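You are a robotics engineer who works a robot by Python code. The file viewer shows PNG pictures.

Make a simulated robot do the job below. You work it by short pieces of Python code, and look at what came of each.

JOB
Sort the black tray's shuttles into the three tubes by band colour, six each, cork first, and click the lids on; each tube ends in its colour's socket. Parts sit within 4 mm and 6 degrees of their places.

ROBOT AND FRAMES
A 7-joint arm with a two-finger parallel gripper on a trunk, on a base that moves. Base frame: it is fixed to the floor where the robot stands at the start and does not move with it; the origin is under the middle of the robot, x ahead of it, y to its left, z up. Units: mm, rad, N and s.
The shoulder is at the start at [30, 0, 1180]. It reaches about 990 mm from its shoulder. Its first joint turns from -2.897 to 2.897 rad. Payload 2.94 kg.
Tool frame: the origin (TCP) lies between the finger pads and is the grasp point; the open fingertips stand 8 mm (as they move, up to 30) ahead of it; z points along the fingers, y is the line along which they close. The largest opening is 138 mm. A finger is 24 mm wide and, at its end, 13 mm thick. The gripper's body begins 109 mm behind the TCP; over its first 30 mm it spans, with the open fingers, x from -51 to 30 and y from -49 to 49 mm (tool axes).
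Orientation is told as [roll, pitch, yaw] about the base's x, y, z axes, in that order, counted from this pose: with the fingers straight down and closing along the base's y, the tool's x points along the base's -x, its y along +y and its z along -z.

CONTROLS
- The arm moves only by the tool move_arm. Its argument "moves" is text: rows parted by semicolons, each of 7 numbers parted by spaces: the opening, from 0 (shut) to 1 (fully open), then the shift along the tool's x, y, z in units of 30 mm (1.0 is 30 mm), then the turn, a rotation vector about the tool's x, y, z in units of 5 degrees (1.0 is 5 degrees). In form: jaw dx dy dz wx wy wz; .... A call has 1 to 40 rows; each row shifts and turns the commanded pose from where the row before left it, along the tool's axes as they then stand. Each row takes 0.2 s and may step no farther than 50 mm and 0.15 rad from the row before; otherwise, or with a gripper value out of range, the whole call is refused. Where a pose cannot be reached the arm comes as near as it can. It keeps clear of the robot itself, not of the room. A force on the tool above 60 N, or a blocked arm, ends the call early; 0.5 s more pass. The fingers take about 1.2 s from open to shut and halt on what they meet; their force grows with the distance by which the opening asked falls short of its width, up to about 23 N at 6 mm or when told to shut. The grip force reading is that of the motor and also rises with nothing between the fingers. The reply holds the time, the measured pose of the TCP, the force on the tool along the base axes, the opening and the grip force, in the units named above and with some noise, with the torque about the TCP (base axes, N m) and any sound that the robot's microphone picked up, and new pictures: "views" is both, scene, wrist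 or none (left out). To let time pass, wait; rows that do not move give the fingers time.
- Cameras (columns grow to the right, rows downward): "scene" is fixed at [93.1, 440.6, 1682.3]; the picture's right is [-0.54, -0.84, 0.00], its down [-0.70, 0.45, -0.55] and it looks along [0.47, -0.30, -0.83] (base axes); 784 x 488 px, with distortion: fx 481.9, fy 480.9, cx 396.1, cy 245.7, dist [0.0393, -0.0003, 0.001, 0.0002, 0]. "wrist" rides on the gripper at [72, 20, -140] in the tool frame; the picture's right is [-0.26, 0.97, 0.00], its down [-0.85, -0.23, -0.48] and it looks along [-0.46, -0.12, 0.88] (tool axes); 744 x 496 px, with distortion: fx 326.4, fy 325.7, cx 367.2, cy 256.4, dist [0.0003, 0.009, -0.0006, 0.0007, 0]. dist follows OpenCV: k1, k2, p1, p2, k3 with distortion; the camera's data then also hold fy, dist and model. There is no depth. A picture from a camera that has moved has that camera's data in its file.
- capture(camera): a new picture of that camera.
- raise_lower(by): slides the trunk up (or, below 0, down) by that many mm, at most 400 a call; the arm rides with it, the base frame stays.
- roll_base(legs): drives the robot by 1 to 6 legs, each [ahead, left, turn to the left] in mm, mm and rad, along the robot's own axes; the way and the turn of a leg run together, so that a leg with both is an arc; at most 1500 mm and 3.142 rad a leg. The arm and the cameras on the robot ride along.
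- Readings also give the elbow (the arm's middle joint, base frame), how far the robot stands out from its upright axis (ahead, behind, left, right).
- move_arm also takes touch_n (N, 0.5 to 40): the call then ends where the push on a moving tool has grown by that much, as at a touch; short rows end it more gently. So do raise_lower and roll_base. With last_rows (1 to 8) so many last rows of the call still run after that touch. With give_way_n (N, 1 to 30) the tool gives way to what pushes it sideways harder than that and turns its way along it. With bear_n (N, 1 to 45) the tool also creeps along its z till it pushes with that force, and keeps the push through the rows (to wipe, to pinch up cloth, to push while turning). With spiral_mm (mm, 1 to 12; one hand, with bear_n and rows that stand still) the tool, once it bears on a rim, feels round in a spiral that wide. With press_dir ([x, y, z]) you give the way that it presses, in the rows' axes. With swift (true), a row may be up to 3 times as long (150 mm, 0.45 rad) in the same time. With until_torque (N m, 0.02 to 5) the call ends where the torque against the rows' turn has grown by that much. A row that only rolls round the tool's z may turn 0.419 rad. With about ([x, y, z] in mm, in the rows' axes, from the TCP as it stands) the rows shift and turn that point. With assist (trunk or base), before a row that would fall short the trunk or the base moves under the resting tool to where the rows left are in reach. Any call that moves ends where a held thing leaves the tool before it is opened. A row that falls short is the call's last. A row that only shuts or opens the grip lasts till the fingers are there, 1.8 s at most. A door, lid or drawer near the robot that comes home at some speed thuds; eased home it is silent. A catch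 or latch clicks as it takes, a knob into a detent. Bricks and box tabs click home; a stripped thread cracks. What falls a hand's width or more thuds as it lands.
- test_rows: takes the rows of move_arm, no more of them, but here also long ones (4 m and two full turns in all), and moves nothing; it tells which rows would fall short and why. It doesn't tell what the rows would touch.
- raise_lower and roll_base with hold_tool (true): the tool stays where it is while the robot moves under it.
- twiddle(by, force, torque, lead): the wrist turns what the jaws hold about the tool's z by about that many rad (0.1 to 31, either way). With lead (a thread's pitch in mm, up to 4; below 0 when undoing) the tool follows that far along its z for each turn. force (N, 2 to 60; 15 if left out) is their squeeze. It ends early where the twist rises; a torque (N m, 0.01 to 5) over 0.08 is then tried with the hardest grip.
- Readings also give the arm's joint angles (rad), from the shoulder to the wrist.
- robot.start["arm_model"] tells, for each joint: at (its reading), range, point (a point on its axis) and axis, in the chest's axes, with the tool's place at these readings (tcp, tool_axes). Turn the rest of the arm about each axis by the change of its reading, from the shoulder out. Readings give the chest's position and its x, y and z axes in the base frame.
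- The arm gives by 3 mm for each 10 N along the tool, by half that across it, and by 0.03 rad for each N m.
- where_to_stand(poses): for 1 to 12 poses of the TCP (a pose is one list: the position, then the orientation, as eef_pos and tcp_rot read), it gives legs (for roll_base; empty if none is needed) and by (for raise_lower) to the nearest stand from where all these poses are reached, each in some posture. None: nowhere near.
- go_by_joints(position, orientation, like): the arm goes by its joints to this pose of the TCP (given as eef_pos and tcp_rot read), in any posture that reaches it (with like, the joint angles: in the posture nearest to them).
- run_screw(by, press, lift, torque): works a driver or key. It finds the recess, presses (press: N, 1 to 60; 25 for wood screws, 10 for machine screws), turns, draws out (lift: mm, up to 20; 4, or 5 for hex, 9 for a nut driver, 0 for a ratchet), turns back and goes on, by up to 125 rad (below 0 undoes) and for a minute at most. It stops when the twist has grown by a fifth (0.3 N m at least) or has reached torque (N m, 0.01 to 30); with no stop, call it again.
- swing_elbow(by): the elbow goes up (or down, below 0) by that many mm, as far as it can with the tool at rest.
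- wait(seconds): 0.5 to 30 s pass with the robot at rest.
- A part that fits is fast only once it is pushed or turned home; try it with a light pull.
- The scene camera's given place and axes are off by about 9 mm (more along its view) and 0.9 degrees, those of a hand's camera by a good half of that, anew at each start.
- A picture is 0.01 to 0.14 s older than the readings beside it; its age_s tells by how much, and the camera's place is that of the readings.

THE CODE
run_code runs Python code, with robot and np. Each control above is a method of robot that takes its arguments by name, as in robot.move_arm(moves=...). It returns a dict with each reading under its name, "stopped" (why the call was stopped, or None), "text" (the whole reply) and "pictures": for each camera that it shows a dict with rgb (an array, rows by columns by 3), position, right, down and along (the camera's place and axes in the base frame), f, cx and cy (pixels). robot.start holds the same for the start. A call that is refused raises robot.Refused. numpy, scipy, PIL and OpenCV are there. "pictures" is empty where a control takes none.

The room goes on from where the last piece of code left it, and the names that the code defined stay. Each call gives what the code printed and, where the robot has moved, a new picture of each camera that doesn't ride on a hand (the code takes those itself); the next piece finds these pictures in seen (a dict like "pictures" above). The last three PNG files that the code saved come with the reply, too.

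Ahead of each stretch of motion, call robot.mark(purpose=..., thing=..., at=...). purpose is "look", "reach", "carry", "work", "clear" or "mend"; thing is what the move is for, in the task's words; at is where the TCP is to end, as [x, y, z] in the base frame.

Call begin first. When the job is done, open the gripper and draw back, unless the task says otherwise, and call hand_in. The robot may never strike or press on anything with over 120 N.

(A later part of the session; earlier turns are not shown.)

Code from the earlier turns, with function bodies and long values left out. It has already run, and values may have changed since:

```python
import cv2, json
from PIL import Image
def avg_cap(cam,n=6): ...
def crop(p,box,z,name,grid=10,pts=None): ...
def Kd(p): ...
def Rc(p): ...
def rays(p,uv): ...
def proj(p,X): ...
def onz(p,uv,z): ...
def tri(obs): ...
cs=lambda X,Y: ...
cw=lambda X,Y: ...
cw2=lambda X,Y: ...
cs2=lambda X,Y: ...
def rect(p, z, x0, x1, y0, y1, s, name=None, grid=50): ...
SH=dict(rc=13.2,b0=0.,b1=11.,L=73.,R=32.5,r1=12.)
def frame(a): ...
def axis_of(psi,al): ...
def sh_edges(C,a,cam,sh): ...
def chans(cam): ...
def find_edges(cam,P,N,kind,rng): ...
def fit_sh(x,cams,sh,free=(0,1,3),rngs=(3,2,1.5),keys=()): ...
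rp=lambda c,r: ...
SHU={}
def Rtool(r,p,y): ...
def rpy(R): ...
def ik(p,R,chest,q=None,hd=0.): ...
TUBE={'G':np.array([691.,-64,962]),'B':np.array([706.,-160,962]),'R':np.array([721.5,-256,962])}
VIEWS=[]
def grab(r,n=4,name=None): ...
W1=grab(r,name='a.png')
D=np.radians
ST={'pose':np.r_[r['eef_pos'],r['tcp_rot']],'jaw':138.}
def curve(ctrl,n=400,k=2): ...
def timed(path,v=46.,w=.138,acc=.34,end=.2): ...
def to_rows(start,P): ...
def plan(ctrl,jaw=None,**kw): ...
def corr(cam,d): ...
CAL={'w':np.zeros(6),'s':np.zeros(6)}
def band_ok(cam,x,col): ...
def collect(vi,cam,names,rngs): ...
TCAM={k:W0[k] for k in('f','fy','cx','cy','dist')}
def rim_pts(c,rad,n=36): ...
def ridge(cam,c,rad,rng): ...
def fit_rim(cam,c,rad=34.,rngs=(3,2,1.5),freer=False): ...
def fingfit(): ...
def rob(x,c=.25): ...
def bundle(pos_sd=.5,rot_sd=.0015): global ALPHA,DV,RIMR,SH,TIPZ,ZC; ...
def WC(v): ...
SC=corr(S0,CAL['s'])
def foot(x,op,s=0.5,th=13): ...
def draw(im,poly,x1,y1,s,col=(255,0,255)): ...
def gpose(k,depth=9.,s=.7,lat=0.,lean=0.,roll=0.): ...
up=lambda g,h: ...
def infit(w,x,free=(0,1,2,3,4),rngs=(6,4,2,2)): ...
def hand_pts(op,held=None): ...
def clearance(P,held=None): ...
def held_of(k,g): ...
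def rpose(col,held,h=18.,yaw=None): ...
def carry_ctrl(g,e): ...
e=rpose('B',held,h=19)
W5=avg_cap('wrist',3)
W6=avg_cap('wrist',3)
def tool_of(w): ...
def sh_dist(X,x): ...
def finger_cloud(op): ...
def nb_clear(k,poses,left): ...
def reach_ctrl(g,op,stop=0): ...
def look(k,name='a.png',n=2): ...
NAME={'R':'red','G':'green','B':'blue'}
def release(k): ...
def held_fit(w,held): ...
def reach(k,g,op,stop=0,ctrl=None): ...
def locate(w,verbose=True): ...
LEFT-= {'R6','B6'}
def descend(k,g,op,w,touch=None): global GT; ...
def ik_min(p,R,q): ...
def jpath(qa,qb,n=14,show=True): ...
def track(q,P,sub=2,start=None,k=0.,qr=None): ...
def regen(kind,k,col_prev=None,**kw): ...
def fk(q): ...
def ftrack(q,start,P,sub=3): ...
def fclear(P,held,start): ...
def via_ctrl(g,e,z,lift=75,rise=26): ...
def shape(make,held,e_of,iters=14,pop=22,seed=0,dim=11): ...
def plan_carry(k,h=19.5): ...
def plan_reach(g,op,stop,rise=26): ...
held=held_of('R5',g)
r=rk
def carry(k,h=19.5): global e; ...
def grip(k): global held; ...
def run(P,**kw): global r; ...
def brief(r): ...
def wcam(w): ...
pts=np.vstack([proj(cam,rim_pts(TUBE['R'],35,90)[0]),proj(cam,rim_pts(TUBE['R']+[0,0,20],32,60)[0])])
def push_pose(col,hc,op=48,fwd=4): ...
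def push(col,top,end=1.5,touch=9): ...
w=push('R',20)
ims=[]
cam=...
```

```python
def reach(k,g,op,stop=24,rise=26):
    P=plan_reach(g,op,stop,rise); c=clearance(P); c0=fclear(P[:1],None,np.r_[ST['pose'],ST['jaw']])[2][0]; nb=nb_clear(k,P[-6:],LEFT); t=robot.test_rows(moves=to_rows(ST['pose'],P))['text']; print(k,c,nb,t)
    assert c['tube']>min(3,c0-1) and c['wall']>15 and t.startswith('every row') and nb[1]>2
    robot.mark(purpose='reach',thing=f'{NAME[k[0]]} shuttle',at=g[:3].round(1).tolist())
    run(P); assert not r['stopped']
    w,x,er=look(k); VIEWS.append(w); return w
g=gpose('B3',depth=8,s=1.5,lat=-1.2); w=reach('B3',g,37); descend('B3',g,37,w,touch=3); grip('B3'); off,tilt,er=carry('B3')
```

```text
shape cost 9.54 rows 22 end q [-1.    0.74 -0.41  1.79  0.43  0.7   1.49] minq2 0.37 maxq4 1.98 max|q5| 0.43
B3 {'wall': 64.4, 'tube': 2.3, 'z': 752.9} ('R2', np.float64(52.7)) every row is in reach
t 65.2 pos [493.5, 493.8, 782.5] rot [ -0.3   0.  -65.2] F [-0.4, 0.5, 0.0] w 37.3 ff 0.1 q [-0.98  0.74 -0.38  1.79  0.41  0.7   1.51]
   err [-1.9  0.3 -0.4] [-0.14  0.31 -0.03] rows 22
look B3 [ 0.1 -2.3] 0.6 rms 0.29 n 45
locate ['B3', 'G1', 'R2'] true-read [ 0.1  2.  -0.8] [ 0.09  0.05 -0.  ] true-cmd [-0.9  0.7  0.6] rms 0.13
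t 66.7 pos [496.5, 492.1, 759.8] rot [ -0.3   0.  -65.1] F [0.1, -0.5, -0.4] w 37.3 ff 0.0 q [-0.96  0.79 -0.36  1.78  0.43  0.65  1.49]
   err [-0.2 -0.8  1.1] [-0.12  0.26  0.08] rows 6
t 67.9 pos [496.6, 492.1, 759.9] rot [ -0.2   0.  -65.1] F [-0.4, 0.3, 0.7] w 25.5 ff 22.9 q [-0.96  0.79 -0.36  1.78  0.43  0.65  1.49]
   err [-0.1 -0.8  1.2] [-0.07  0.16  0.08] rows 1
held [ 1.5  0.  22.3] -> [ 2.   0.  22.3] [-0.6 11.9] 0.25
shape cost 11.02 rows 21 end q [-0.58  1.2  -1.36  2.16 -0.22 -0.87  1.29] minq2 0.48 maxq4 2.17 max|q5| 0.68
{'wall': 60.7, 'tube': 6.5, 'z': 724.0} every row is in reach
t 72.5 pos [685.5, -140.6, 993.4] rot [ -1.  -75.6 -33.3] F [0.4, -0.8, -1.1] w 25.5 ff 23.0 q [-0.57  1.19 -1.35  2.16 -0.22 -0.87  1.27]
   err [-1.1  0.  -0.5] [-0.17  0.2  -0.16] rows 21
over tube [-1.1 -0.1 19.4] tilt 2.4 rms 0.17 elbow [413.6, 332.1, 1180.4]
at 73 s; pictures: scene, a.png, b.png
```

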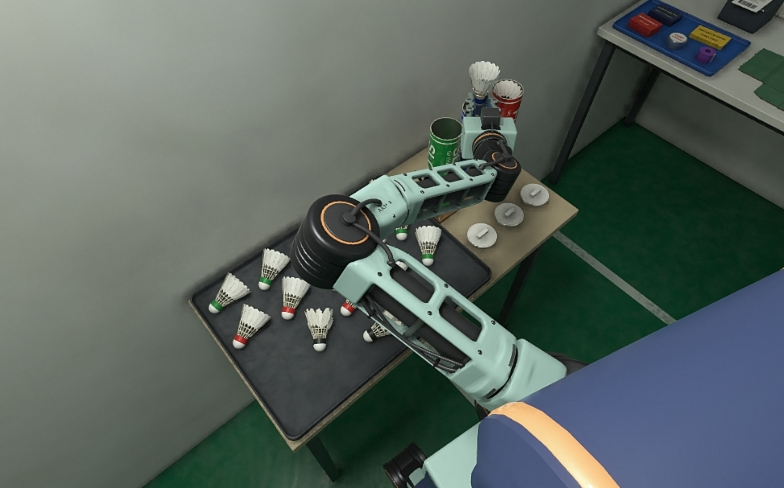

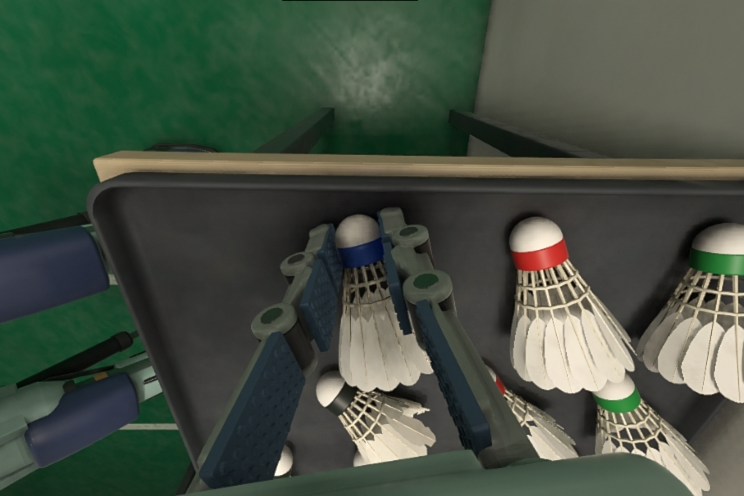

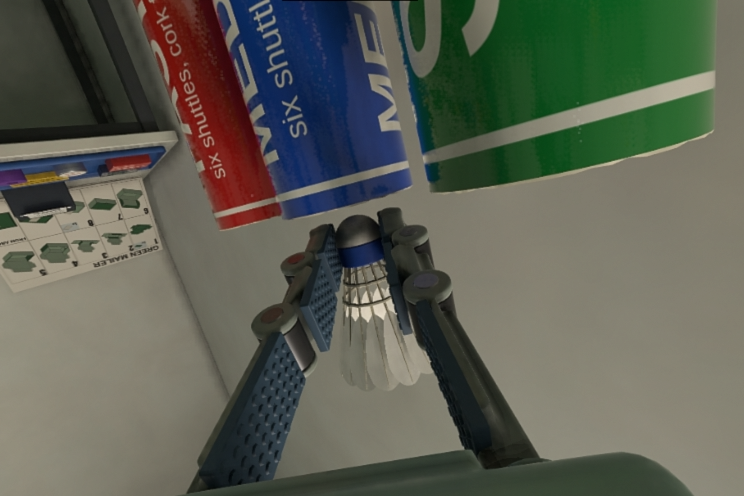

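```python
def tubes(name='a.png'):
    s=avg_cap('scene',4); crop(s,(415,55,540,150),6,name,grid=0); return s
w=release('B3'); s=tubes()
```

```text
t 73.5 pos [685.4, -140.5, 993.4] rot [ -0.9 -75.6 -33.3] F [-0.1, 0.2, 0.1] w 77.8 ff 0.0 q [-0.57  1.19 -1.35  2.16 -0.22 -0.87  1.27]
   err [-1.2  0.1 -0.5] [-0.15  0.18 -0.05] rows 1
at 74 s; pictures: scene, c.png, a.png
```

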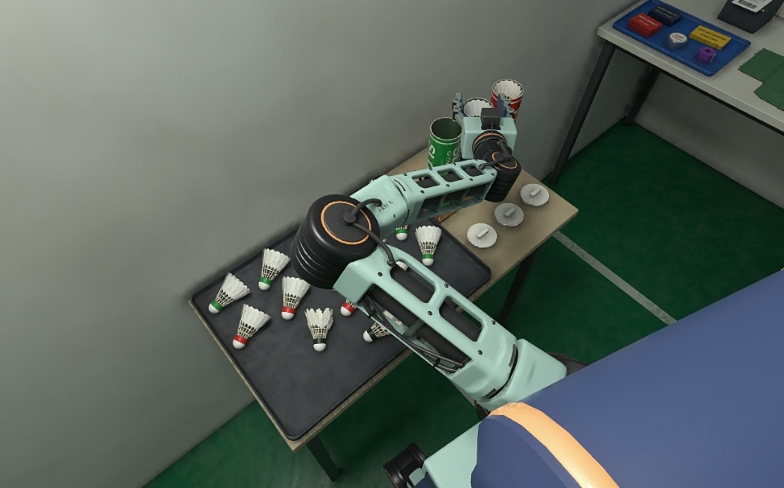

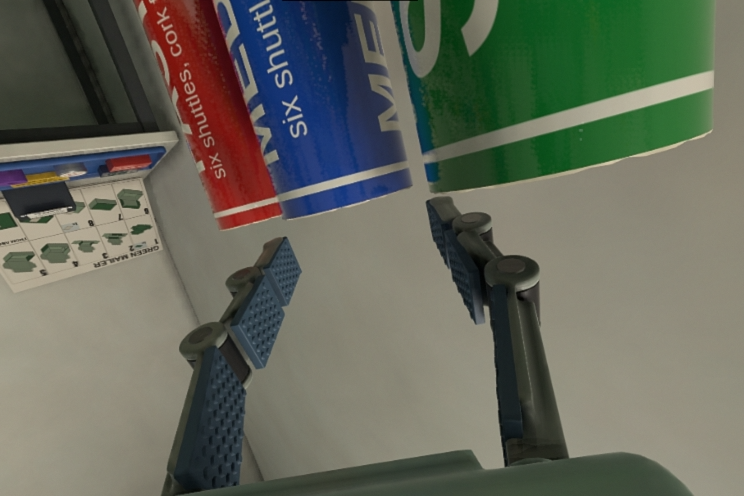

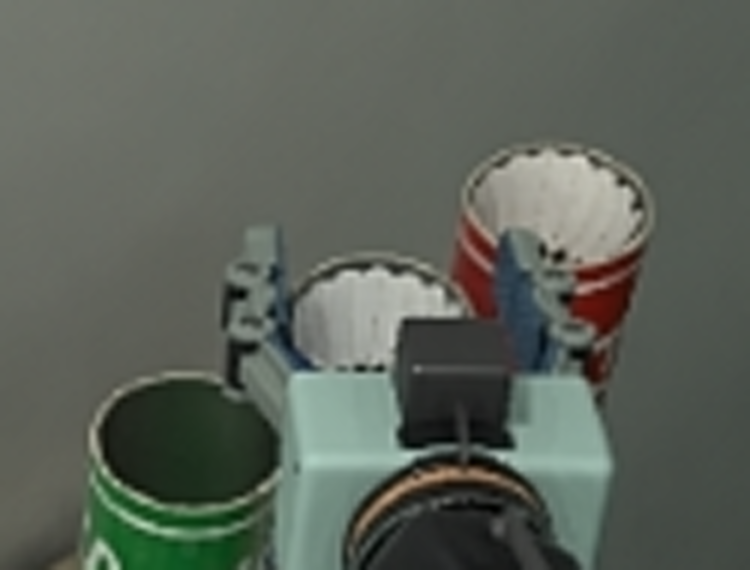

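```python
import os
def summary():
    w=avg_cap('wrist',2); s=avg_cap('scene',3)
    a=cv2.resize(w['rgb'][130:330,230:500],None,fx=2.1,fy=2.1,interpolation=cv2.INTER_CUBIC); a=np.clip((a.astype(float)-20)*1.6,0,255).astype(np.uint8)
    b=cv2.resize(s['rgb'][50:155,415:540],None,fx=4,fy=4,interpolation=cv2.INTER_CUBIC)
    for f in('a.png','b.png','c.png'):
        if os.path.exists(f): os.remove(f)
    Image.fromarray(np.hstack([a,b])).save('s.png')
def cycle(k,op=40,touch=None,stop=24,rise=26,**kw):
    global g,w
    g=gpose(k,**kw); w=reach(k,g,op,stop,rise); descend(k,g,op,w,touch=touch); grip(k); off,tilt,er=carry(k)
    assert np.hypot(*off[:2])<4.5 and tilt<6 and 14<off[2]<26
    release(k); summary()
for k in('R4','R3'):
    for lat in(-2,0,2):
        for lean in (0,10):
            gg=gpose(k,depth=8,lat=lat,lean=D(lean)); print(k,lat,lean,nb_clear(k,[np.r_[up(gg,h),37] for h in range(0,70,4)],{'K1','K2','G4','R2'}))
cycle('R4',op=37,depth=8,lat=1)
```

```text
R4 -2 0 ('K1', np.float64(3.5))
R4 -2 10 ('K1', np.float64(4.6))
R4 0 0 ('K1', np.float64(4.7))
R4 0 10 ('K1', np.float64(4.7))
R4 2 0 ('K1', np.float64(6.0))
R4 2 10 ('K1', np.float64(5.1))
R3 -2 0 ('K1', np.float64(-2.4))
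R3 -2 10 ('K1', np.float64(-5.1))
R3 0 0 ('K1', np.float64(-0.9))
R3 0 10 ('K1', np.float64(-3.5))
R3 2 0 ('K1', np.float64(0.6))
R3 2 10 ('K1', np.float64(-2.0))
shape cost 7.54 rows 19 end q [-0.55  0.63 -0.36  2.    0.39  0.58  1.16] minq2 0.49 maxq4 2.17 max|q5| 0.52
R4 {'wall': 65.3, 'tube': 9.9, 'z': 752.8} ('K1', np.float64(7.4)) every row is in reach
t 77.8 pos [538.4, 288.0, 783.6] rot [ -0.1  -0.1 -70.3] F [-0.7, 0.3, 0.5] w 37.3 ff 0.1 q [-0.56  0.63 -0.37  2.    0.39  0.58  1.15]
   err [-0.4 -0.3  0.8] [-0.09  0.09  0.29] rows 19
look R4 [-1.1 -1.6] -0.1 rms 0.27 n 45
locate ['G3', 'G4', 'G5', 'G6', 'R1', 'R4'] true-read [ 1.2  1.3 -0.7] [ 0.15 -0.06 -0.01] true-cmd [0.  0.4 1.1] rms 0.11
t 78.7 pos [538.9, 288.3, 757.8] rot [ -0.1  -0.1 -70.5] F [-0.2, -0.1, -0.5] w 37.3 ff 0.0 q [-0.53  0.69 -0.33  2.    0.42  0.52  1.13]
   err [-0.1  0.1  0.1] [-0.07  0.03  0.06] rows 3
t 79.9 pos [538.9, 288.3, 758.2] rot [  0.   -0.1 -70.7] F [-0.1, -0.1, 0.2] w 25.6 ff 22.8 q [-0.53  0.69 -0.33  2.    0.42  0.53  1.13]
   err [-0.1  0.1  0.5] [-0.05 -0.02 -0.11] rows 1
held [ 0.7  0.  22.2] -> [-0.3  0.  22.2] [-1.7 11.8] 0.35
shape cost 9.00 rows 21 end q [ 0.18  0.68 -0.49  1.95  0.04 -0.72  0.29] minq2 0.23 maxq4 2.00 max|q5| 0.42
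{'wall': 122.6, 'tube': 5.6, 'z': 723.2} every row is in reach
t 84.6 pos [702.2, -237.4, 990.9] rot [  0.1 -75.6 -38.6] F [0.0, 0.3, 0.1] w 25.6 ff 22.5 q [ 0.17  0.69 -0.5   1.94  0.02 -0.73  0.31]
   err [ 0.  -3.2 -0.8] [0.1  0.08 0.12] rows 21
over tube [ 0.1 -3.2 19.1] tilt 1.8 rms 0.3 elbow [357.3, 116.5, 1320.8]
t 85.5 pos [702.4, -237.4, 990.8] rot [  0.2 -75.6 -38.6] F [-0.2, 0.2, 0.7] w 78.0 ff 0.1 q [ 0.17  0.69 -0.5   1.94  0.02 -0.72  0.31]
   err [ 0.2 -3.2 -0.9] [0.12 0.06 0.23] rows 1
at 86 s; pictures: scene, s.png
```

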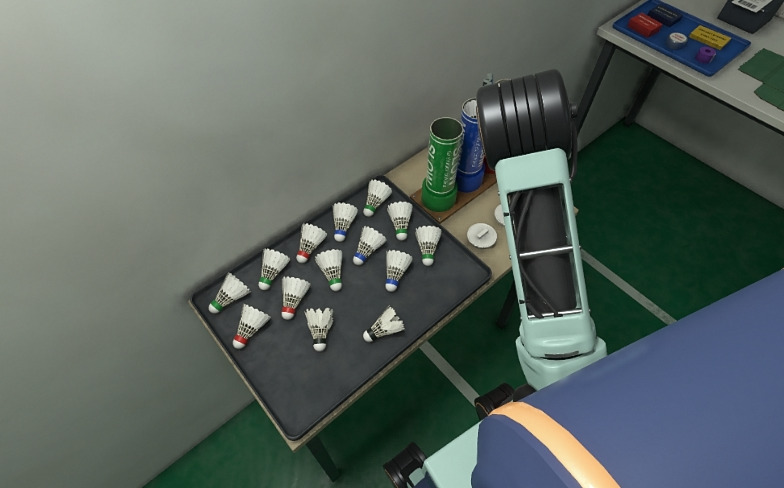

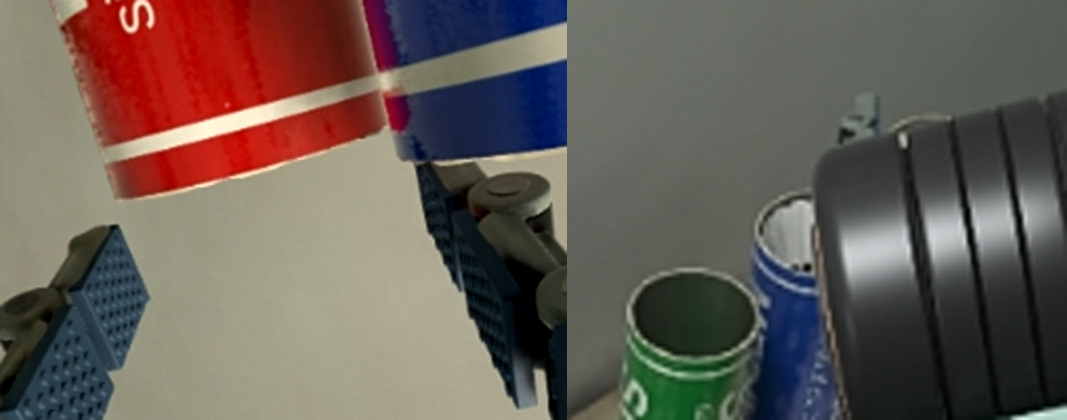

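```python
cycle('B4',op=42,depth=8.5)
```

```text
shape cost 7.94 rows 18 end q [-0.13  0.58 -0.16  2.05  0.18  0.52  0.69] minq2 0.21 maxq4 2.05 max|q5| 0.18
B4 {'wall': 113.1, 'tube': 7.9, 'z': 752.3} ('K2', np.float64(40.3)) every row is in reach
t 89.6 pos [539.4, 175.9, 782.4] rot [  0.1   0.  -47.8] F [-0.7, -0.1, 0.4] w 41.6 ff 0.0 q [-0.14  0.59 -0.17  2.05  0.19  0.52  0.67]
   err [1.8 0.1 0.1] [ 0.04 -0.04  0.21] rows 18
look B4 [-0.1 -1.2] 0.6 rms 0.21 n 48
locate ['B1', 'B2', 'B4', 'G4', 'G5'] true-read [0.1 1.2 0.2] [0.07 0.06 0.03] true-cmd [ 3.   0.1 -0.3] rms 0.12
t 90.5 pos [536.2, 175.2, 758.8] rot [  0.1   0.  -47.8] F [0.9, -0.6, 0.3] w 41.6 ff 0.1 q [-0.12  0.64 -0.15  2.06  0.2   0.46  0.65]
   err [ 1.1 -0.5  0.4] [ 0.04 -0.04  0.21] rows 3
t 91.7 pos [536.3, 175.2, 759.0] rot [  0.1   0.  -47.8] F [-0.5, 0.7, 0.2] w 26.0 ff 22.3 q [-0.12  0.64 -0.15  2.06  0.2   0.46  0.65]
   err [ 1.2 -0.5  0.6] [ 0.04 -0.04  0.21] rows 1
held [ 0.7  0.  21.7] -> [ 0.9  0.  21.7] [ 0.3 12.6] 0.26
shape cost 8.44 rows 16 end q [ 0.16  0.54 -0.4   2.17 -0.07 -0.86  0.24] minq2 0.17 maxq4 2.27 max|q5| 0.20
{'wall': 123.8, 'tube': 6.5, 'z': 724.4} every row is in reach
t 95.3 pos [684.9, -142.5, 992.3] rot [  1.1 -75.8 -29.9] F [-0.2, 0.3, -0.3] w 25.5 ff 22.8 q [ 0.19  0.55 -0.38  2.17 -0.07 -0.87  0.23]
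   err [-1.1 -0.  -0.4] [ 0.18 -0.22  0.08] rows 16
over tube [-1.   0.  19.2] tilt 3.2 rms 0.2 elbow [322.3, 123.7, 1350.3]
t 96.2 pos [685.0, -142.4, 992.0] rot [  1.1 -75.8 -29.9] F [0.3, -0.5, -0.5] w 78.6 ff 0.1 q [ 0.19  0.55 -0.38  2.17 -0.07 -0.87  0.23]
   err [-1.   0.1 -0.7] [ 0.18 -0.22  0.03] rows 1
at 96 s; pictures: scene, s.png
```

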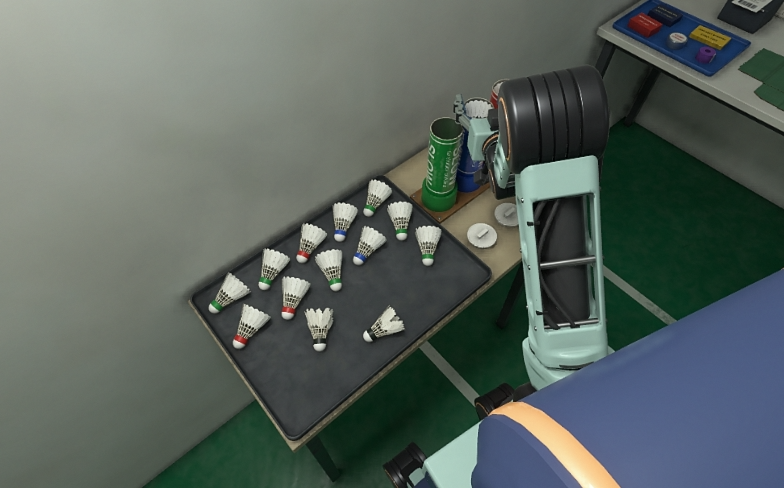

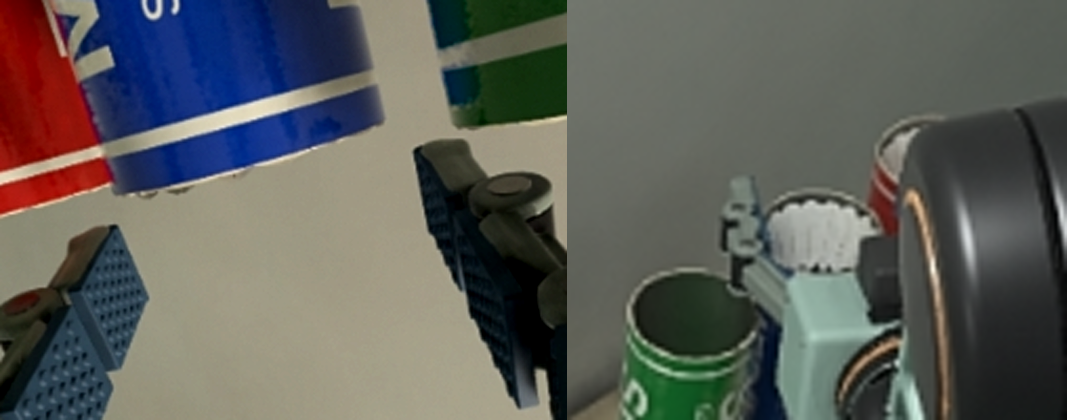

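```python
cycle('G6',op=42,depth=8.5)
```

```text
shape cost 7.35 rows 16 end q [-0.04  0.64 -0.34  1.97  0.37  0.59  0.05] minq2 0.18 maxq4 2.17 max|q5| 0.37
G6 {'wall': 92.1, 'tube': 8.8, 'z': 752.3} ('G5', np.float64(50.9)) every row is in reach
t 99.8 pos [551.6, 70.4, 781.2] rot [ -0.1   0.4 -34.2] F [-1.1, -0.6, -0.3] w 41.5 ff 0.0 q [ 0.    0.65 -0.29  1.96  0.32  0.59  0.09]
   err [ 2.2  0.5 -1.1] [0.18 0.36 0.14] rows 16
look G6 [-0.4 -0.4] -0.1 rms 0.24 n 47
locate ['B2', 'G3', 'G6'] true-read [ 0.7  0.1 -1.1] [ 0.08 -0.07 -0.08] true-cmd [ 3.4  0.6 -1.7] rms 0.12
t 100.7 pos [548.8, 69.3, 759.0] rot [ -0.1   0.4 -34.2] F [-0.5, -0.4, 0.2] w 41.5 ff 0.0 q [ 0.02  0.69 -0.27  1.96  0.34  0.53  0.07]
   err [ 2.3 -0.  -0.7] [0.18 0.36 0.14] rows 3
t 101.9 pos [548.8, 69.2, 759.2] rot [ -0.1   0.3 -34.2] F [0.6, -0.4, -0.1] w 26.0 ff 22.9 q [ 0.02  0.69 -0.27  1.96  0.34  0.53  0.07]
   err [ 2.3 -0.1 -0.5] [0.15 0.32 0.14] rows 1
held [ 0.7  0.  21.7] -> [ 0.8  0.  21.7] [ 0.6 13.5] 0.24
shape cost 7.91 rows 14 end q [-0.04  0.46 -0.44  2.34  0.02 -0.94  0.19] minq2 0.14 maxq4 2.45 max|q5| 0.34
{'wall': 123.7, 'tube': 5.5, 'z': 725.7} every row is in reach
t 105.2 pos [670.3, -50.7, 993.8] rot [  0.2 -75.7 -24.1] F [0.5, 0.3, 0.3] w 26.0 ff 22.7 q [ 0.02  0.46 -0.38  2.34  0.02 -0.94  0.17]
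   err [-0.  -1.6  1.2] [ 0.06 -0.01  0.15] rows 14
over tube [-0.6 -1.3 18.2] tilt 12.6 rms 0.29 elbow [300.3, 156.7, 1369.2]
Traceback (most recent call last):
  File "code45", line 1, in <module>
    cycle('G6',op=42,depth=8.5)
    ~~~~~^^^^^^^^^^^^^^^^^^^^^^
  File "code43", line 13, in cycle
    assert np.hypot(*off[:2])<4.5 and tilt<6 and 14<off[2]<26
           ^^^^^^^^^^^^^^^^^^^^^^^^^^^^^^^^^^^^^^^^^^^^^^^^^^
AssertionError
at 105 s; pictures: scene, a.png, b.png
```

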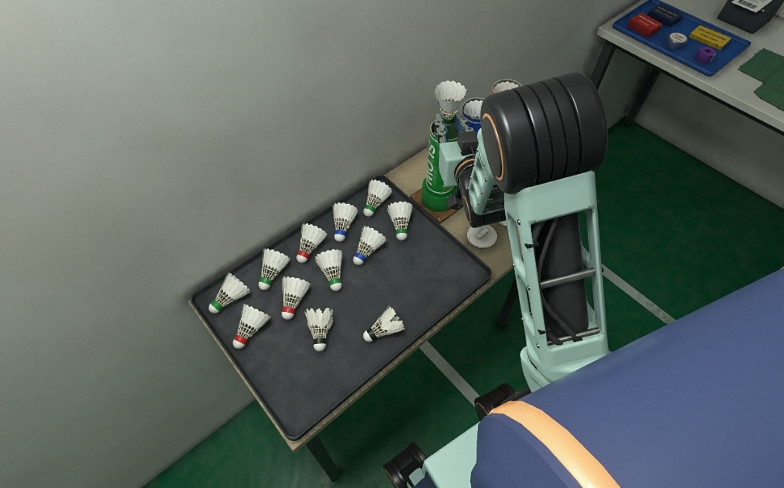

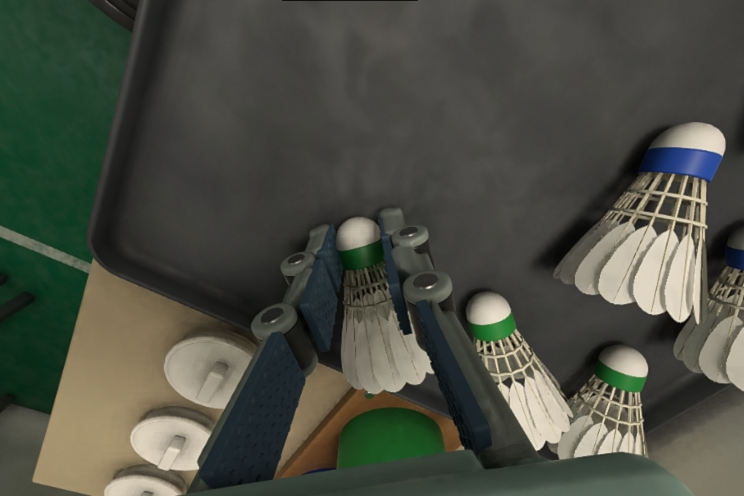

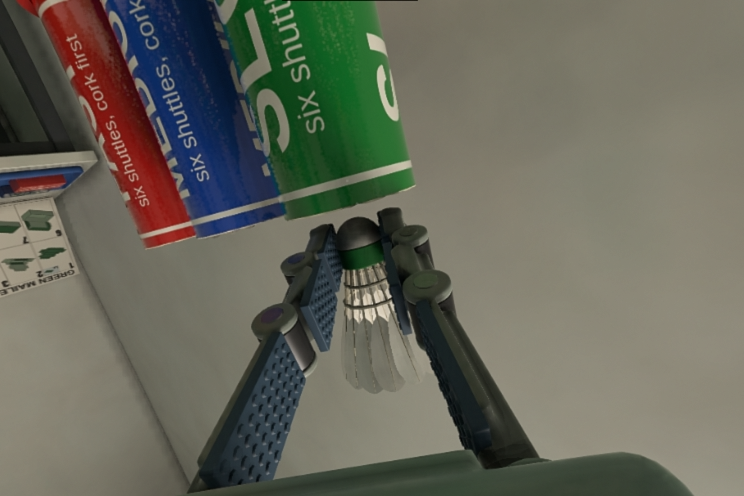

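```python
def band_px(w,col):
    im=w['rgb'][228:285,332:392].astype(int); i='RGB'.index(col); o=np.delete(im,i,2).max(2); m=(im[...,i]>1.45*o+4)
    if col=='B': m&=im[...,2]>2*im[...,0]; m&=im[...,2]>1.7*im[...,1]
    ys,xs=np.nonzero(m); return np.array([xs.mean()+332,ys.mean()+228]),m.sum()
print(band_px({'rgb':np.array(Image.open('a.png'))},'G'),band_px({'rgb':np.array(Image.open('b.png'))},'G'),band_px(W5,'B'),band_px(W6,'B'))
def carry(k,h=19.5):
    global e
    col=k[0]; b0=band_px(avg_cap('wrist',2),col); e,P=plan_carry(k,h); c=clearance(P,held); t=robot.test_rows(moves=to_rows(ST['pose'],P))['text']; print(c,t)
    assert c['tube']>4 and c['wall']>15 and t.startswith('every row')
    robot.mark(purpose='carry',thing=f'{NAME[col]} shuttle to the {NAME[col]} tube',at=e[:3].round(1).tolist())
    run(P); assert not r['stopped']
    w=avg_cap('wrist',2); b1=band_px(w,col); p=np.array(r['eef_pos']); R=Rtool(*r['tcp_rot'])
    off=p+R@held[0]-TUBE[col]; slip=np.linalg.norm(b1[0]-b0[0]); print('over tube',off.round(1),'band moved px',slip.round(1),b0[1],b1[1],'elbow',r['elbow'])
    Image.fromarray(w['rgb']).save('b.png'); return off,slip*1.5,0
release('G6'); summary()
```

```text
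(array([361.87249115, 256.59504132]), np.int64(847)) (array([362.5741206 , 256.14447236]), np.int64(796)) (array([361.69375736, 255.8786808 ]), np.int64(849)) (array([361.80453972, 255.25346784]), np.int64(793))
t 106.1 pos [670.3, -50.8, 993.7] rot [  0.2 -75.7 -24.2] F [-0.3, 1.0, 0.2] w 77.7 ff 0.1 q [ 0.02  0.46 -0.38  2.34  0.02 -0.94  0.17]
   err [-0.  -1.7  1.1] [ 0.06 -0.01  0.03] rows 1
at 106 s; pictures: scene, s.png
```

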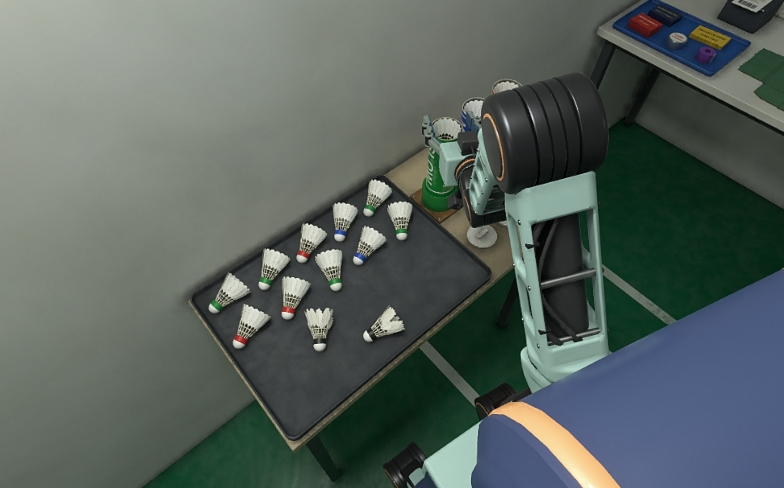

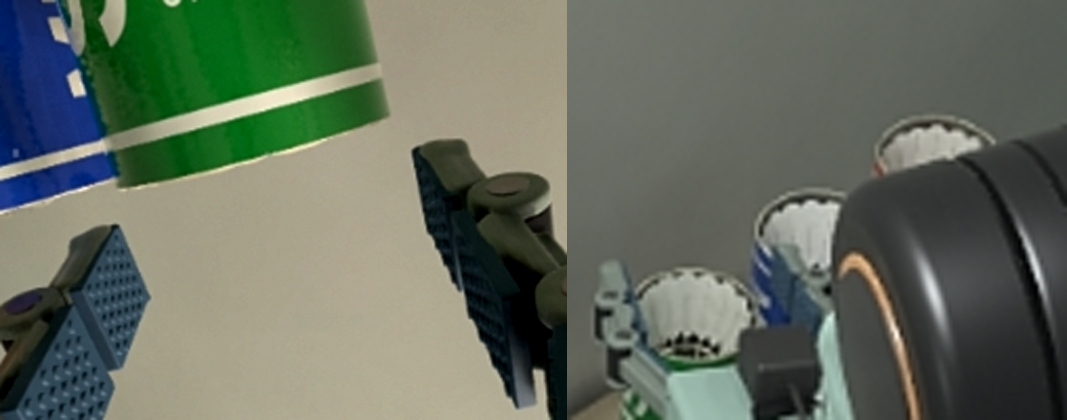

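```python
cycle('R2',op=35,depth=8,s=2.2,lat=-1.8,touch=3)
```

```text
shape cost 9.46 rows 21 end q [-0.77  0.89 -0.26  1.42  0.27  0.86  1.47] minq2 0.17 maxq4 2.39 max|q5| 0.27
R2 {'wall': 99.4, 'tube': 8.7, 'z': 753.1} ('G1', np.float64(59.9)) every row is in reach
t 110.8 pos [592.5, 507.1, 783.0] rot [  0.   -0.1 -59.6] F [0.3, -0.9, -0.3] w 34.9 ff 0.1 q [-0.76  0.9  -0.25  1.42  0.26  0.86  1.47]
   err [ 1.7 -0.1 -0.1] [-0.1  -0.06 -0.07] rows 21
look R2 [ 0.5 -0.4] 1.0 rms 0.23 n 46
locate ['G1', 'G4', 'R2', 'R3'] true-read [-0.6  0.7  0.8] [ 0.05 -0.01 -0.09] true-cmd [ 2.3  0.4 -0.9] rms 0.11
t 112.2 pos [590.6, 505.8, 760.7] rot [  0.   -0.2 -59.6] F [-0.6, 0.4, 1.1] w 34.9 ff 0.1 q [-0.76  0.93 -0.24  1.43  0.27  0.81  1.47]
   err [ 1.8 -1.3  1. ] [-0.2  -0.12 -0.07] rows 6
t 113.4 pos [588.5, 506.9, 761.0] rot [  0.1  -0.2 -59.6] F [-0.1, -0.2, 0.1] w 26.0 ff 22.2 q [-0.76  0.93 -0.24  1.43  0.27  0.81  1.47]
   err [-0.3 -0.2  1.3] [-0.14 -0.21 -0.07] rows 1
held [ 2.1  0.  22.5] -> [ 2.2  0.  22.5] [ 0.6 13.4] 0.2
shape cost 11.29 rows 24 end q [-0.1   0.8  -0.81  1.93  0.06 -0.66  0.53] minq2 0.13 maxq4 2.18 max|q5| 0.45
{'wall': 101.4, 'tube': 6.5, 'z': 724.8} every row is in reach
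t 118.6 pos [703.2, -234.4, 995.0] rot [  0.3 -75.8 -42.5] F [0.4, 0.0, -1.1] w 25.7 ff 22.2 q [-0.11  0.82 -0.84  1.94  0.04 -0.67  0.57]
   err [-0.  -1.   0.8] [-0.01 -0.13  0.01] rows 24
over tube [-0.  -1.  20.3] band moved px 2.0 967 894 elbow [391.2, 180.7, 1289.6]
t 119.6 pos [703.2, -234.2, 995.1] rot [  0.3 -75.8 -42.5] F [-1.0, -0.9, 0.5] w 78.1 ff 0.1 q [-0.11  0.82 -0.84  1.94  0.04 -0.67  0.57]
   err [-0.  -0.8  0.9] [-0.01 -0.13  0.01] rows 1
at 120 s; pictures: scene, s.png
```

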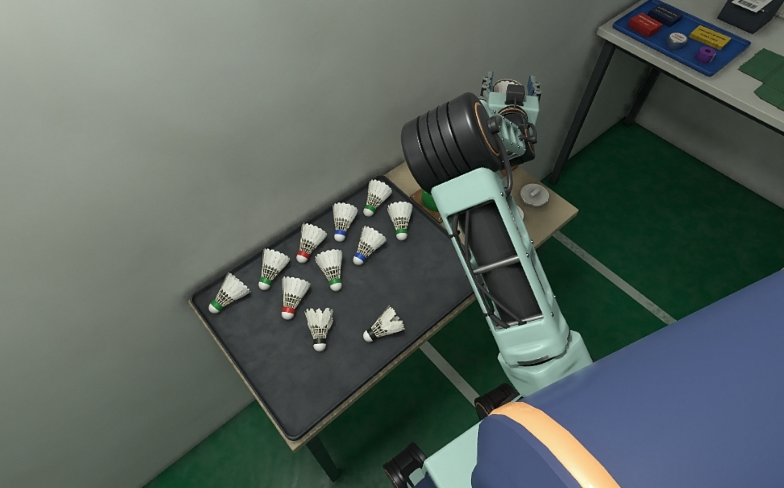

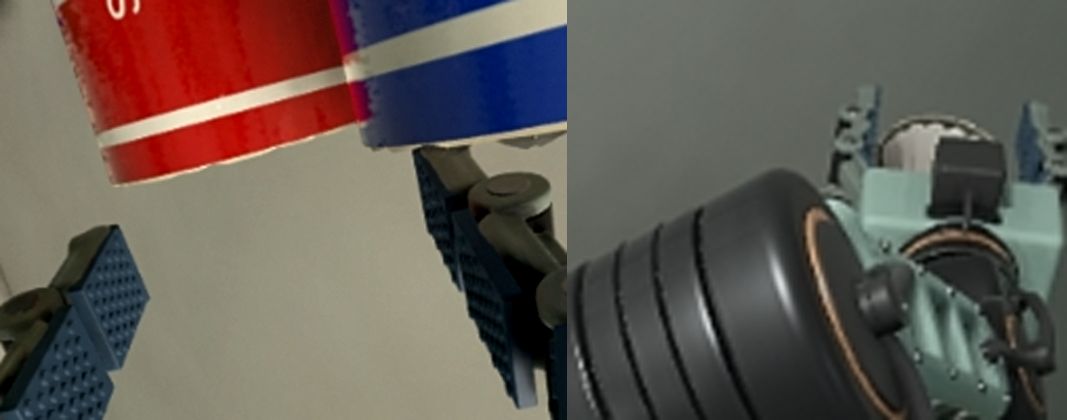

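```python
w=VIEWS[-1]; cam=WC(w); pts=proj(cam,np.vstack([sh_edges(SHU[k][:3],axis_of(*SHU[k][3:]),cam,SH)[0] for k in('K1','R3')]))
s=corr(avg_cap('scene',4),CAL['s']); crop(s,(270,265,350,360),9,'a.png',grid=0,pts=proj(s,np.vstack([sh_edges(SHU[k][:3],axis_of(*SHU[k][3:]),s,SH)[0] for k in('K1','R3')])))
for roll in(0,-5,-8):
    for lean in (0,-8):
        gg=gpose('R3',depth=7.5,s=0,lat=1.5,lean=D(lean),roll=D(roll)); R=Rtool(*gg[3:]); X=finger_cloud(36)@R.T+gg[:3]
        ps=[np.r_[gg[:3]-R[:,2]*h,gg[3:],36] for h in range(0,70,4)]
        print(roll,lean,nb_clear('R3',ps,{'K1','G2','G4'}),nb_clear('R3',[np.r_[up(gg,h),36] for h in range(0,70,4)],{'K1','G2','G4'}),X[:,2].min().round(1),(-R[:,2]).round(2))
```

```text
0 0 ('K1', np.float64(1.1)) ('K1', np.float64(1.1)) 729.1 [-0. -0.  1.]
0 -8 ('K1', np.float64(-1.5)) ('K1', np.float64(-1.5)) 727.5 [-0.1   0.1   0.99]
-5 0 ('K1', np.float64(3.2)) ('K1', np.float64(3.2)) 726.3 [0.06 0.06 1.  ]
-5 -8 ('K1', np.float64(1.4)) ('K1', np.float64(1.4)) 724.7 [-0.04  0.16  0.99]
-8 0 ('K1', np.float64(4.3)) ('K1', np.float64(4.3)) 724.6 [0.1  0.1  0.99]
-8 -8 ('K1', np.float64(3.2)) ('K1', np.float64(3.2)) 723.1 [-0.    0.2   0.98]
at 120 s; pictures: a.png
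```

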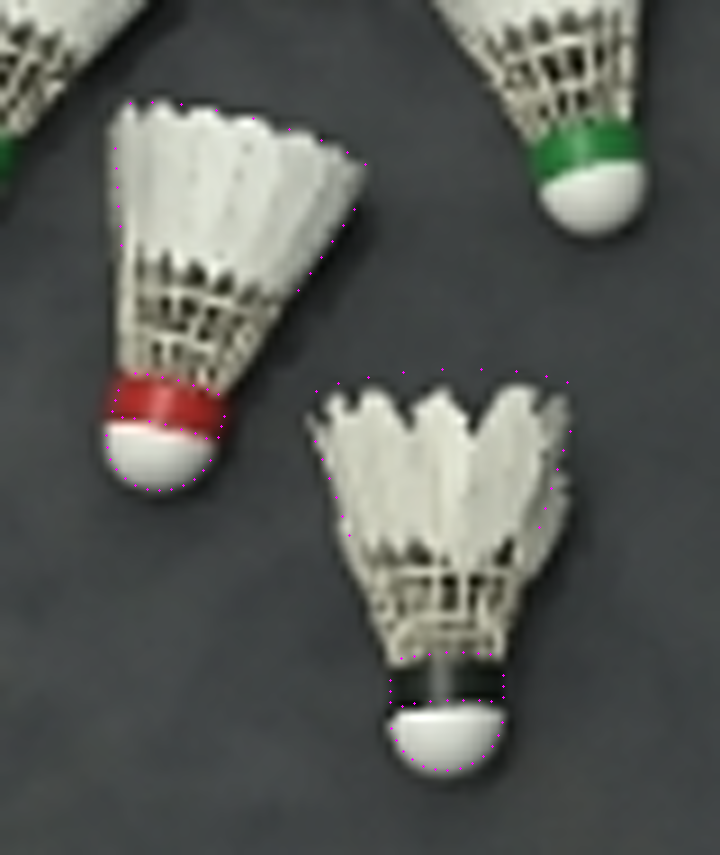

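```python
cycle('R3',op=36,depth=7,s=0.3,lat=1.5,roll=D(-5),stop=32,touch=3)
```

```text
shape cost 8.38 rows 20 end q [-0.83  0.9  -0.58  1.53  0.51  0.95  0.86] minq2 0.49 maxq4 1.96 max|q5| 0.51
R3 {'wall': 83.7, 'tube': 10.2, 'z': 758.9} ('K1', np.float64(7.3)) every row is in reach
t 124.1 pos [599.5, 400.3, 790.4] rot [ -5.2   0.2 -43.9] F [0.1, 0.3, 0.0] w 35.8 ff 0.1 q [-0.82  0.9  -0.56  1.53  0.5   0.95  0.86]
   err [-0.2 -0.5 -1.1] [0.   0.31 0.1 ] rows 20
look R3 [-0.1 -1.6] 0.5 rms 0.28 n 46
locate ['B1', 'G1', 'G2', 'R1', 'R3'] true-read [ 0.3  1.4 -0.6] [0.09 0.01 0.03] true-cmd [ 0.8  0.2 -0.6] rms 0.11
t 125.8 pos [599.2, 400.6, 760.4] rot [ -5.1   0.2 -43.9] F [-0.4, -0.1, -0.3] w 35.8 ff 0.0 q [-0.8   0.95 -0.54  1.53  0.52  0.9   0.85]
   err [ 0.  -0.2  0.2] [0.09 0.23 0.1 ] rows 7
t 127.0 pos [599.1, 400.6, 760.3] rot [ -5.1   0.2 -43.9] F [0.0, -0.7, 0.0] w 25.7 ff 22.7 q [-0.8   0.95 -0.54  1.53  0.52  0.9   0.86]
   err [-0.1 -0.2  0.1] [0.09 0.23 0.1 ] rows 1
held [ 0.3  0.  23.1] -> [ 0.7  0.  23.1] [-0.6 13.1] 0.25
shape cost 8.85 rows 21 end q [-0.2   0.9  -0.97  1.94 -0.03 -0.68  0.75] minq2 0.53 maxq4 1.96 max|q5| 0.52
{'wall': 80.1, 'tube': 6.5, 'z': 724.1} every row is in reach
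t 131.8 pos [702.3, -233.3, 994.4] rot [ -0.4 -75.6 -41.4] F [-1.0, 0.1, -0.5] w 25.7 ff 22.7 q [-0.18  0.88 -0.95  1.94 -0.02 -0.67  0.71]
   err [-0.1 -0.4  1.5] [ 0.04  0.2  -0.17] rows 21
over tube [-0.2 -0.4 21. ] band moved px 1.0 957 882 elbow [404.6, 202.6, 1273.3]
t 132.9 pos [702.4, -233.2, 994.4] rot [ -0.4 -75.6 -41.4] F [0.0, 0.4, -0.5] w 77.7 ff 0.0 q [-0.18  0.88 -0.95  1.94 -0.02 -0.67  0.71]
   err [-0.  -0.3  1.5] [ 0.04  0.2  -0.17] rows 1
at 133 s; pictures: scene, s.png
```

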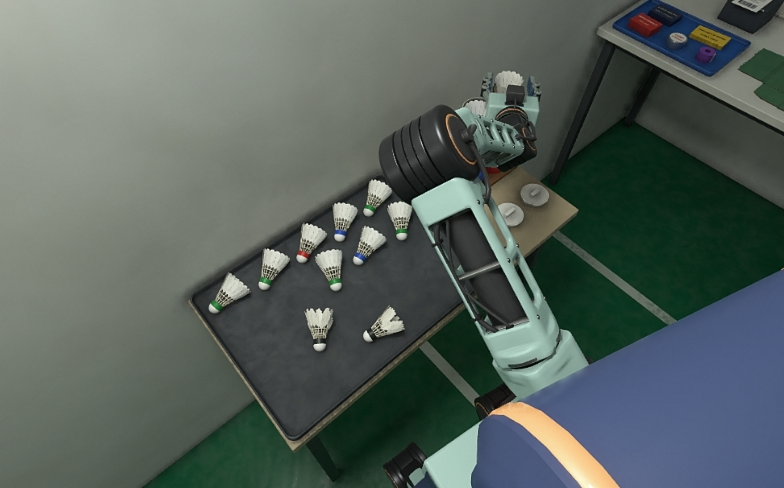

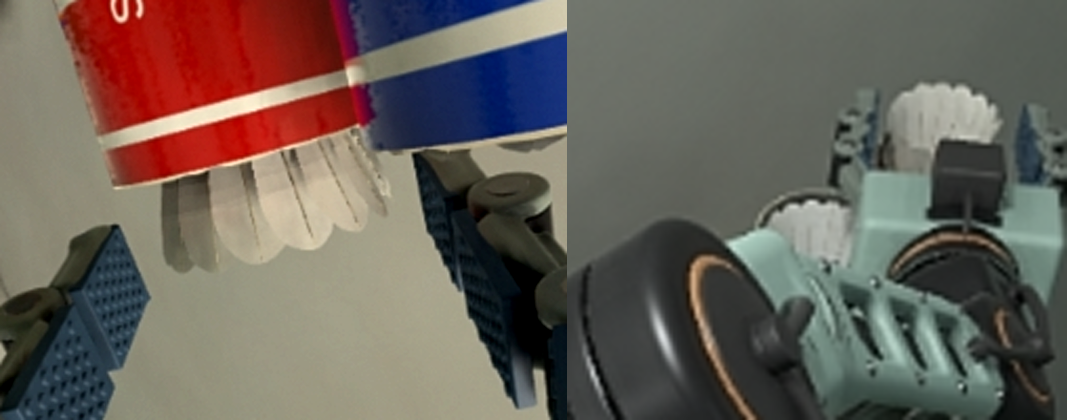

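```python
w=push('R',25); summary()
```

```text
t 134.2 pos [703.9, -233.8, 1016.9] rot [ -0.4 -75.6 -41.4] F [-0.1, 1.3, 0.2] w 47.5 ff 0.0 q [-0.19  0.83 -0.96  1.93 -0.06 -0.63  0.7 ]
   err [ 0.6 -0.4  0.7] [ 0.04  0.2  -0.17] rows 3
t 136.0 pos [704.1, -233.5, 986.3] rot [ -0.5 -75.6 -41.4] F [-0.3, -0.3, -0.6] w 47.5 ff 0.1 q [-0.18  0.91 -0.95  1.93 -0.01 -0.68  0.72]
   err [ 0.8 -0.1  0.6] [ 0.02  0.22 -0.28] rows 7
[0.04, -0.01, -0.01]
at 136 s; pictures: scene, s.png
```

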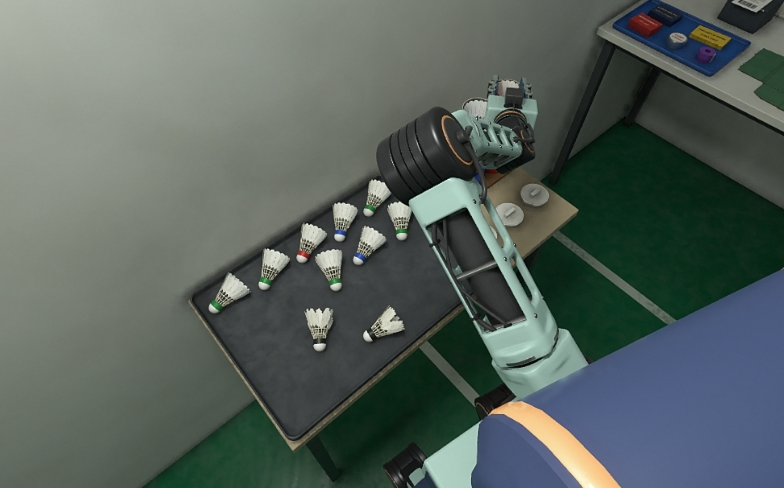

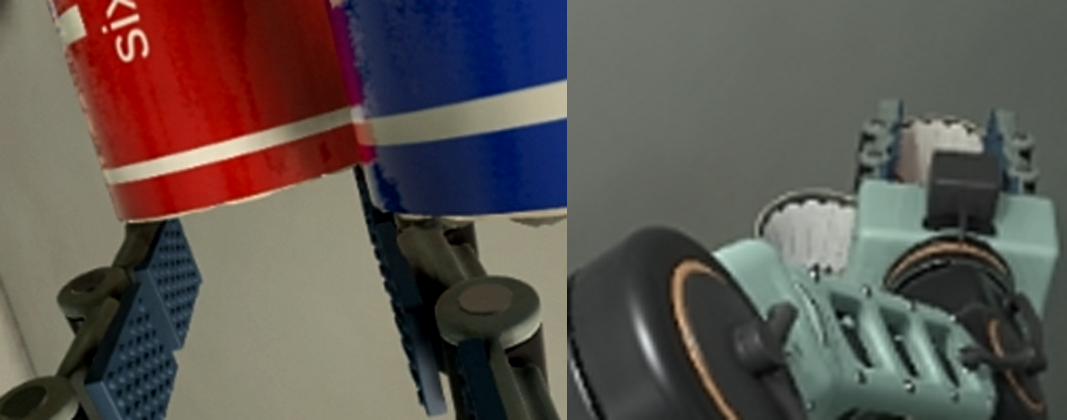

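```python
cycle('G4',op=42,depth=8.5)
```

```text
shape cost 7.57 rows 19 end q [-0.47  0.74 -0.35  1.77  0.37  0.7   0.22] minq2 0.31 maxq4 2.04 max|q5| 0.37
G4 {'wall': 110.7, 'tube': -0.3, 'z': 752.3} ('B2', np.float64(38.7)) every row is in reach
t 140.2 pos [604.6, 278.2, 783.0] rot [  0.1  -0.1 -16.7] F [0.4, 0.2, -0.1] w 42.5 ff 0.1 q [-0.45  0.74 -0.33  1.77  0.35  0.69  0.23]
   err [ 0.2 -1.3  0.7] [ 0.04 -0.07  0.28] rows 19
look G4 [-0.4  0.7] 0.6 rms 0.17 n 41
locate ['B1', 'G2', 'G3', 'G4', 'G5'] true-read [ 0.6 -0.9 -0.9] [-0.03  0.   -0.06] true-cmd [ 1.  -0.4  0.3] rms 0.09
t 141.1 pos [603.6, 279.6, 758.2] rot [  0.1  -0.1 -16.7] F [-0.2, -0.1, 0.6] w 42.5 ff 0.1 q [-0.44  0.79 -0.31  1.77  0.36  0.64  0.22]
   err [-0.  -0.6  0.4] [ 0.04 -0.07  0.28] rows 3
t 142.2 pos [603.6, 279.6, 758.3] rot [  0.1  -0.1 -16.7] F [-1.0, 0.1, -0.3] w 26.0 ff 22.4 q [-0.44  0.79 -0.31  1.77  0.36  0.64  0.22]
   err [-0.  -0.6  0.5] [ 0.04 -0.07  0.28] rows 1
held [ 0.7  0.  21.7] -> [ 1.4  0.  21.7] [ 0.  12.8] 0.24
shape cost 6.99 rows 15 end q [ 0.01  0.47 -0.46  2.34 -0.19 -0.98  0.28] minq2 0.30 maxq4 2.34 max|q5| 0.36
{'wall': 55.0, 'tube': 6.5, 'z': 723.8} every row is in reach
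t 145.6 pos [670.2, -52.2, 993.7] rot [ -0.5 -75.5 -18.5] F [0.0, -0.8, 0.0] w 25.5 ff 21.7 q [ 0.04  0.46 -0.44  2.34 -0.18 -0.97  0.26]
   err [ 0.5 -1.3  0.5] [-0.04  0.27 -0.33] rows 15
over tube [ 0.4 -1.4 19.9] band moved px 0.2 855 800 elbow [300.0, 154.9, 1369.0]
t 146.6 pos [670.0, -52.2, 993.8] rot [ -0.5 -75.6 -18.4] F [-0.2, 0.0, -0.2] w 77.9 ff 0.0 q [ 0.04  0.46 -0.44  2.34 -0.18 -0.97  0.26]
   err [ 0.3 -1.3  0.6] [-0.07  0.16 -0.22] rows 1
at 147 s; pictures: scene, s.png
```

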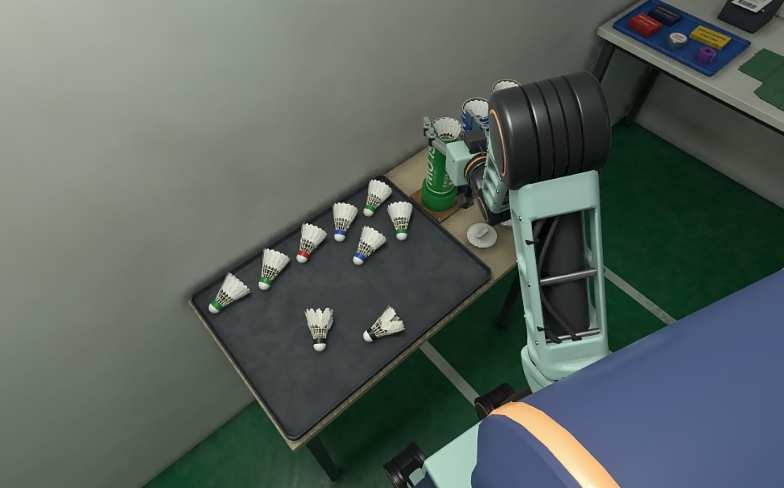

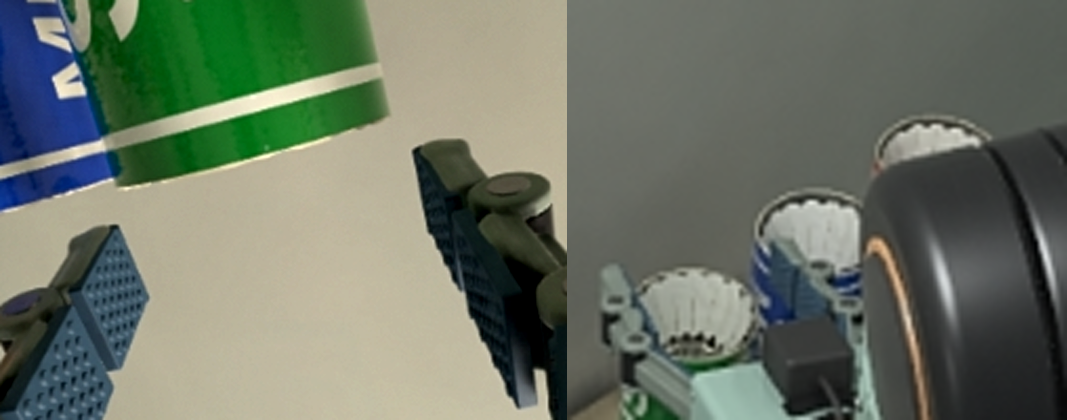

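```python
cycle('B2',op=42,depth=8.5)
```

```text
shape cost 7.22 rows 16 end q [-0.19  0.76 -0.19  1.68  0.2   0.72  1.02] minq2 0.16 maxq4 2.38 max|q5| 0.22
B2 {'wall': 104.2, 'tube': 9.2, 'z': 752.3} ('B1', np.float64(33.8)) every row is in reach
t 150.3 pos [635.8, 201.8, 781.5] rot [ -0.1  -0.1 -63.8] F [0.6, 0.2, 0.5] w 41.9 ff 0.0 q [-0.18  0.76 -0.18  1.68  0.18  0.72  1.03]
   err [ 0.3 -1.2 -0.8] [-0.1   0.08  0.15] rows 16
look B2 [-0.7 -1.5] 0.3 rms 0.24 n 47
locate ['B1', 'B2', 'G5', 'R1'] true-read [ 0.7  1.4 -0.7] [ 0.11  0.08 -0.02] true-cmd [ 1.1 -1.1 -0.1] rms 0.12
t 151.2 pos [634.6, 203.6, 759.3] rot [ -0.1  -0.1 -63.8] F [-1.2, -0.5, -0.6] w 41.9 ff 0.1 q [-0.18  0.81 -0.17  1.68  0.19  0.67  1.03]
   err [-0.  -0.5  0.7] [-0.1   0.08  0.15] rows 3
t 152.5 pos [634.9, 203.6, 759.5] rot [ -0.1  -0.1 -63.8] F [0.2, 0.9, -0.1] w 26.0 ff 22.3 q [-0.18  0.81 -0.17  1.68  0.19  0.67  1.03]
   err [ 0.3 -0.5  0.9] [-0.1   0.08  0.15] rows 1
held [ 0.7  0.  21.7] -> [ 0.   0.  21.7] [-1.7 13.3] 0.23
shape cost 9.45 rows 19 end q [ 0.16  0.56 -0.45  2.16 -0.21 -0.89  0.33] minq2 0.24 maxq4 2.17 max|q5| 0.38
{'wall': 69.5, 'tube': 5.8, 'z': 724.5} every row is in reach
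t 156.7 pos [683.9, -142.8, 991.2] rot [ -0.9 -75.6 -24.6] F [-0.3, 0.0, -0.3] w 26.0 ff 22.3 q [ 0.16  0.56 -0.45  2.17 -0.2  -0.9   0.32]
   err [-1.3  0.7 -0.7] [-0.18  0.16 -0.04] rows 19
over tube [-1.3  0.7 18.8] band moved px 0.4 680 802 elbow [324.1, 127.1, 1347.8]
t 157.7 pos [684.5, -143.7, 992.0] rot [  0.6 -75.6 -26. ] F [-0.2, -0.1, 0.2] w 77.6 ff 0.1 q [ 0.17  0.56 -0.45  2.17 -0.21 -0.89  0.33]
   err [-0.7 -0.2  0.1] [ 0.16  0.   -0.03] rows 1
at 158 s; pictures: scene, s.png
```

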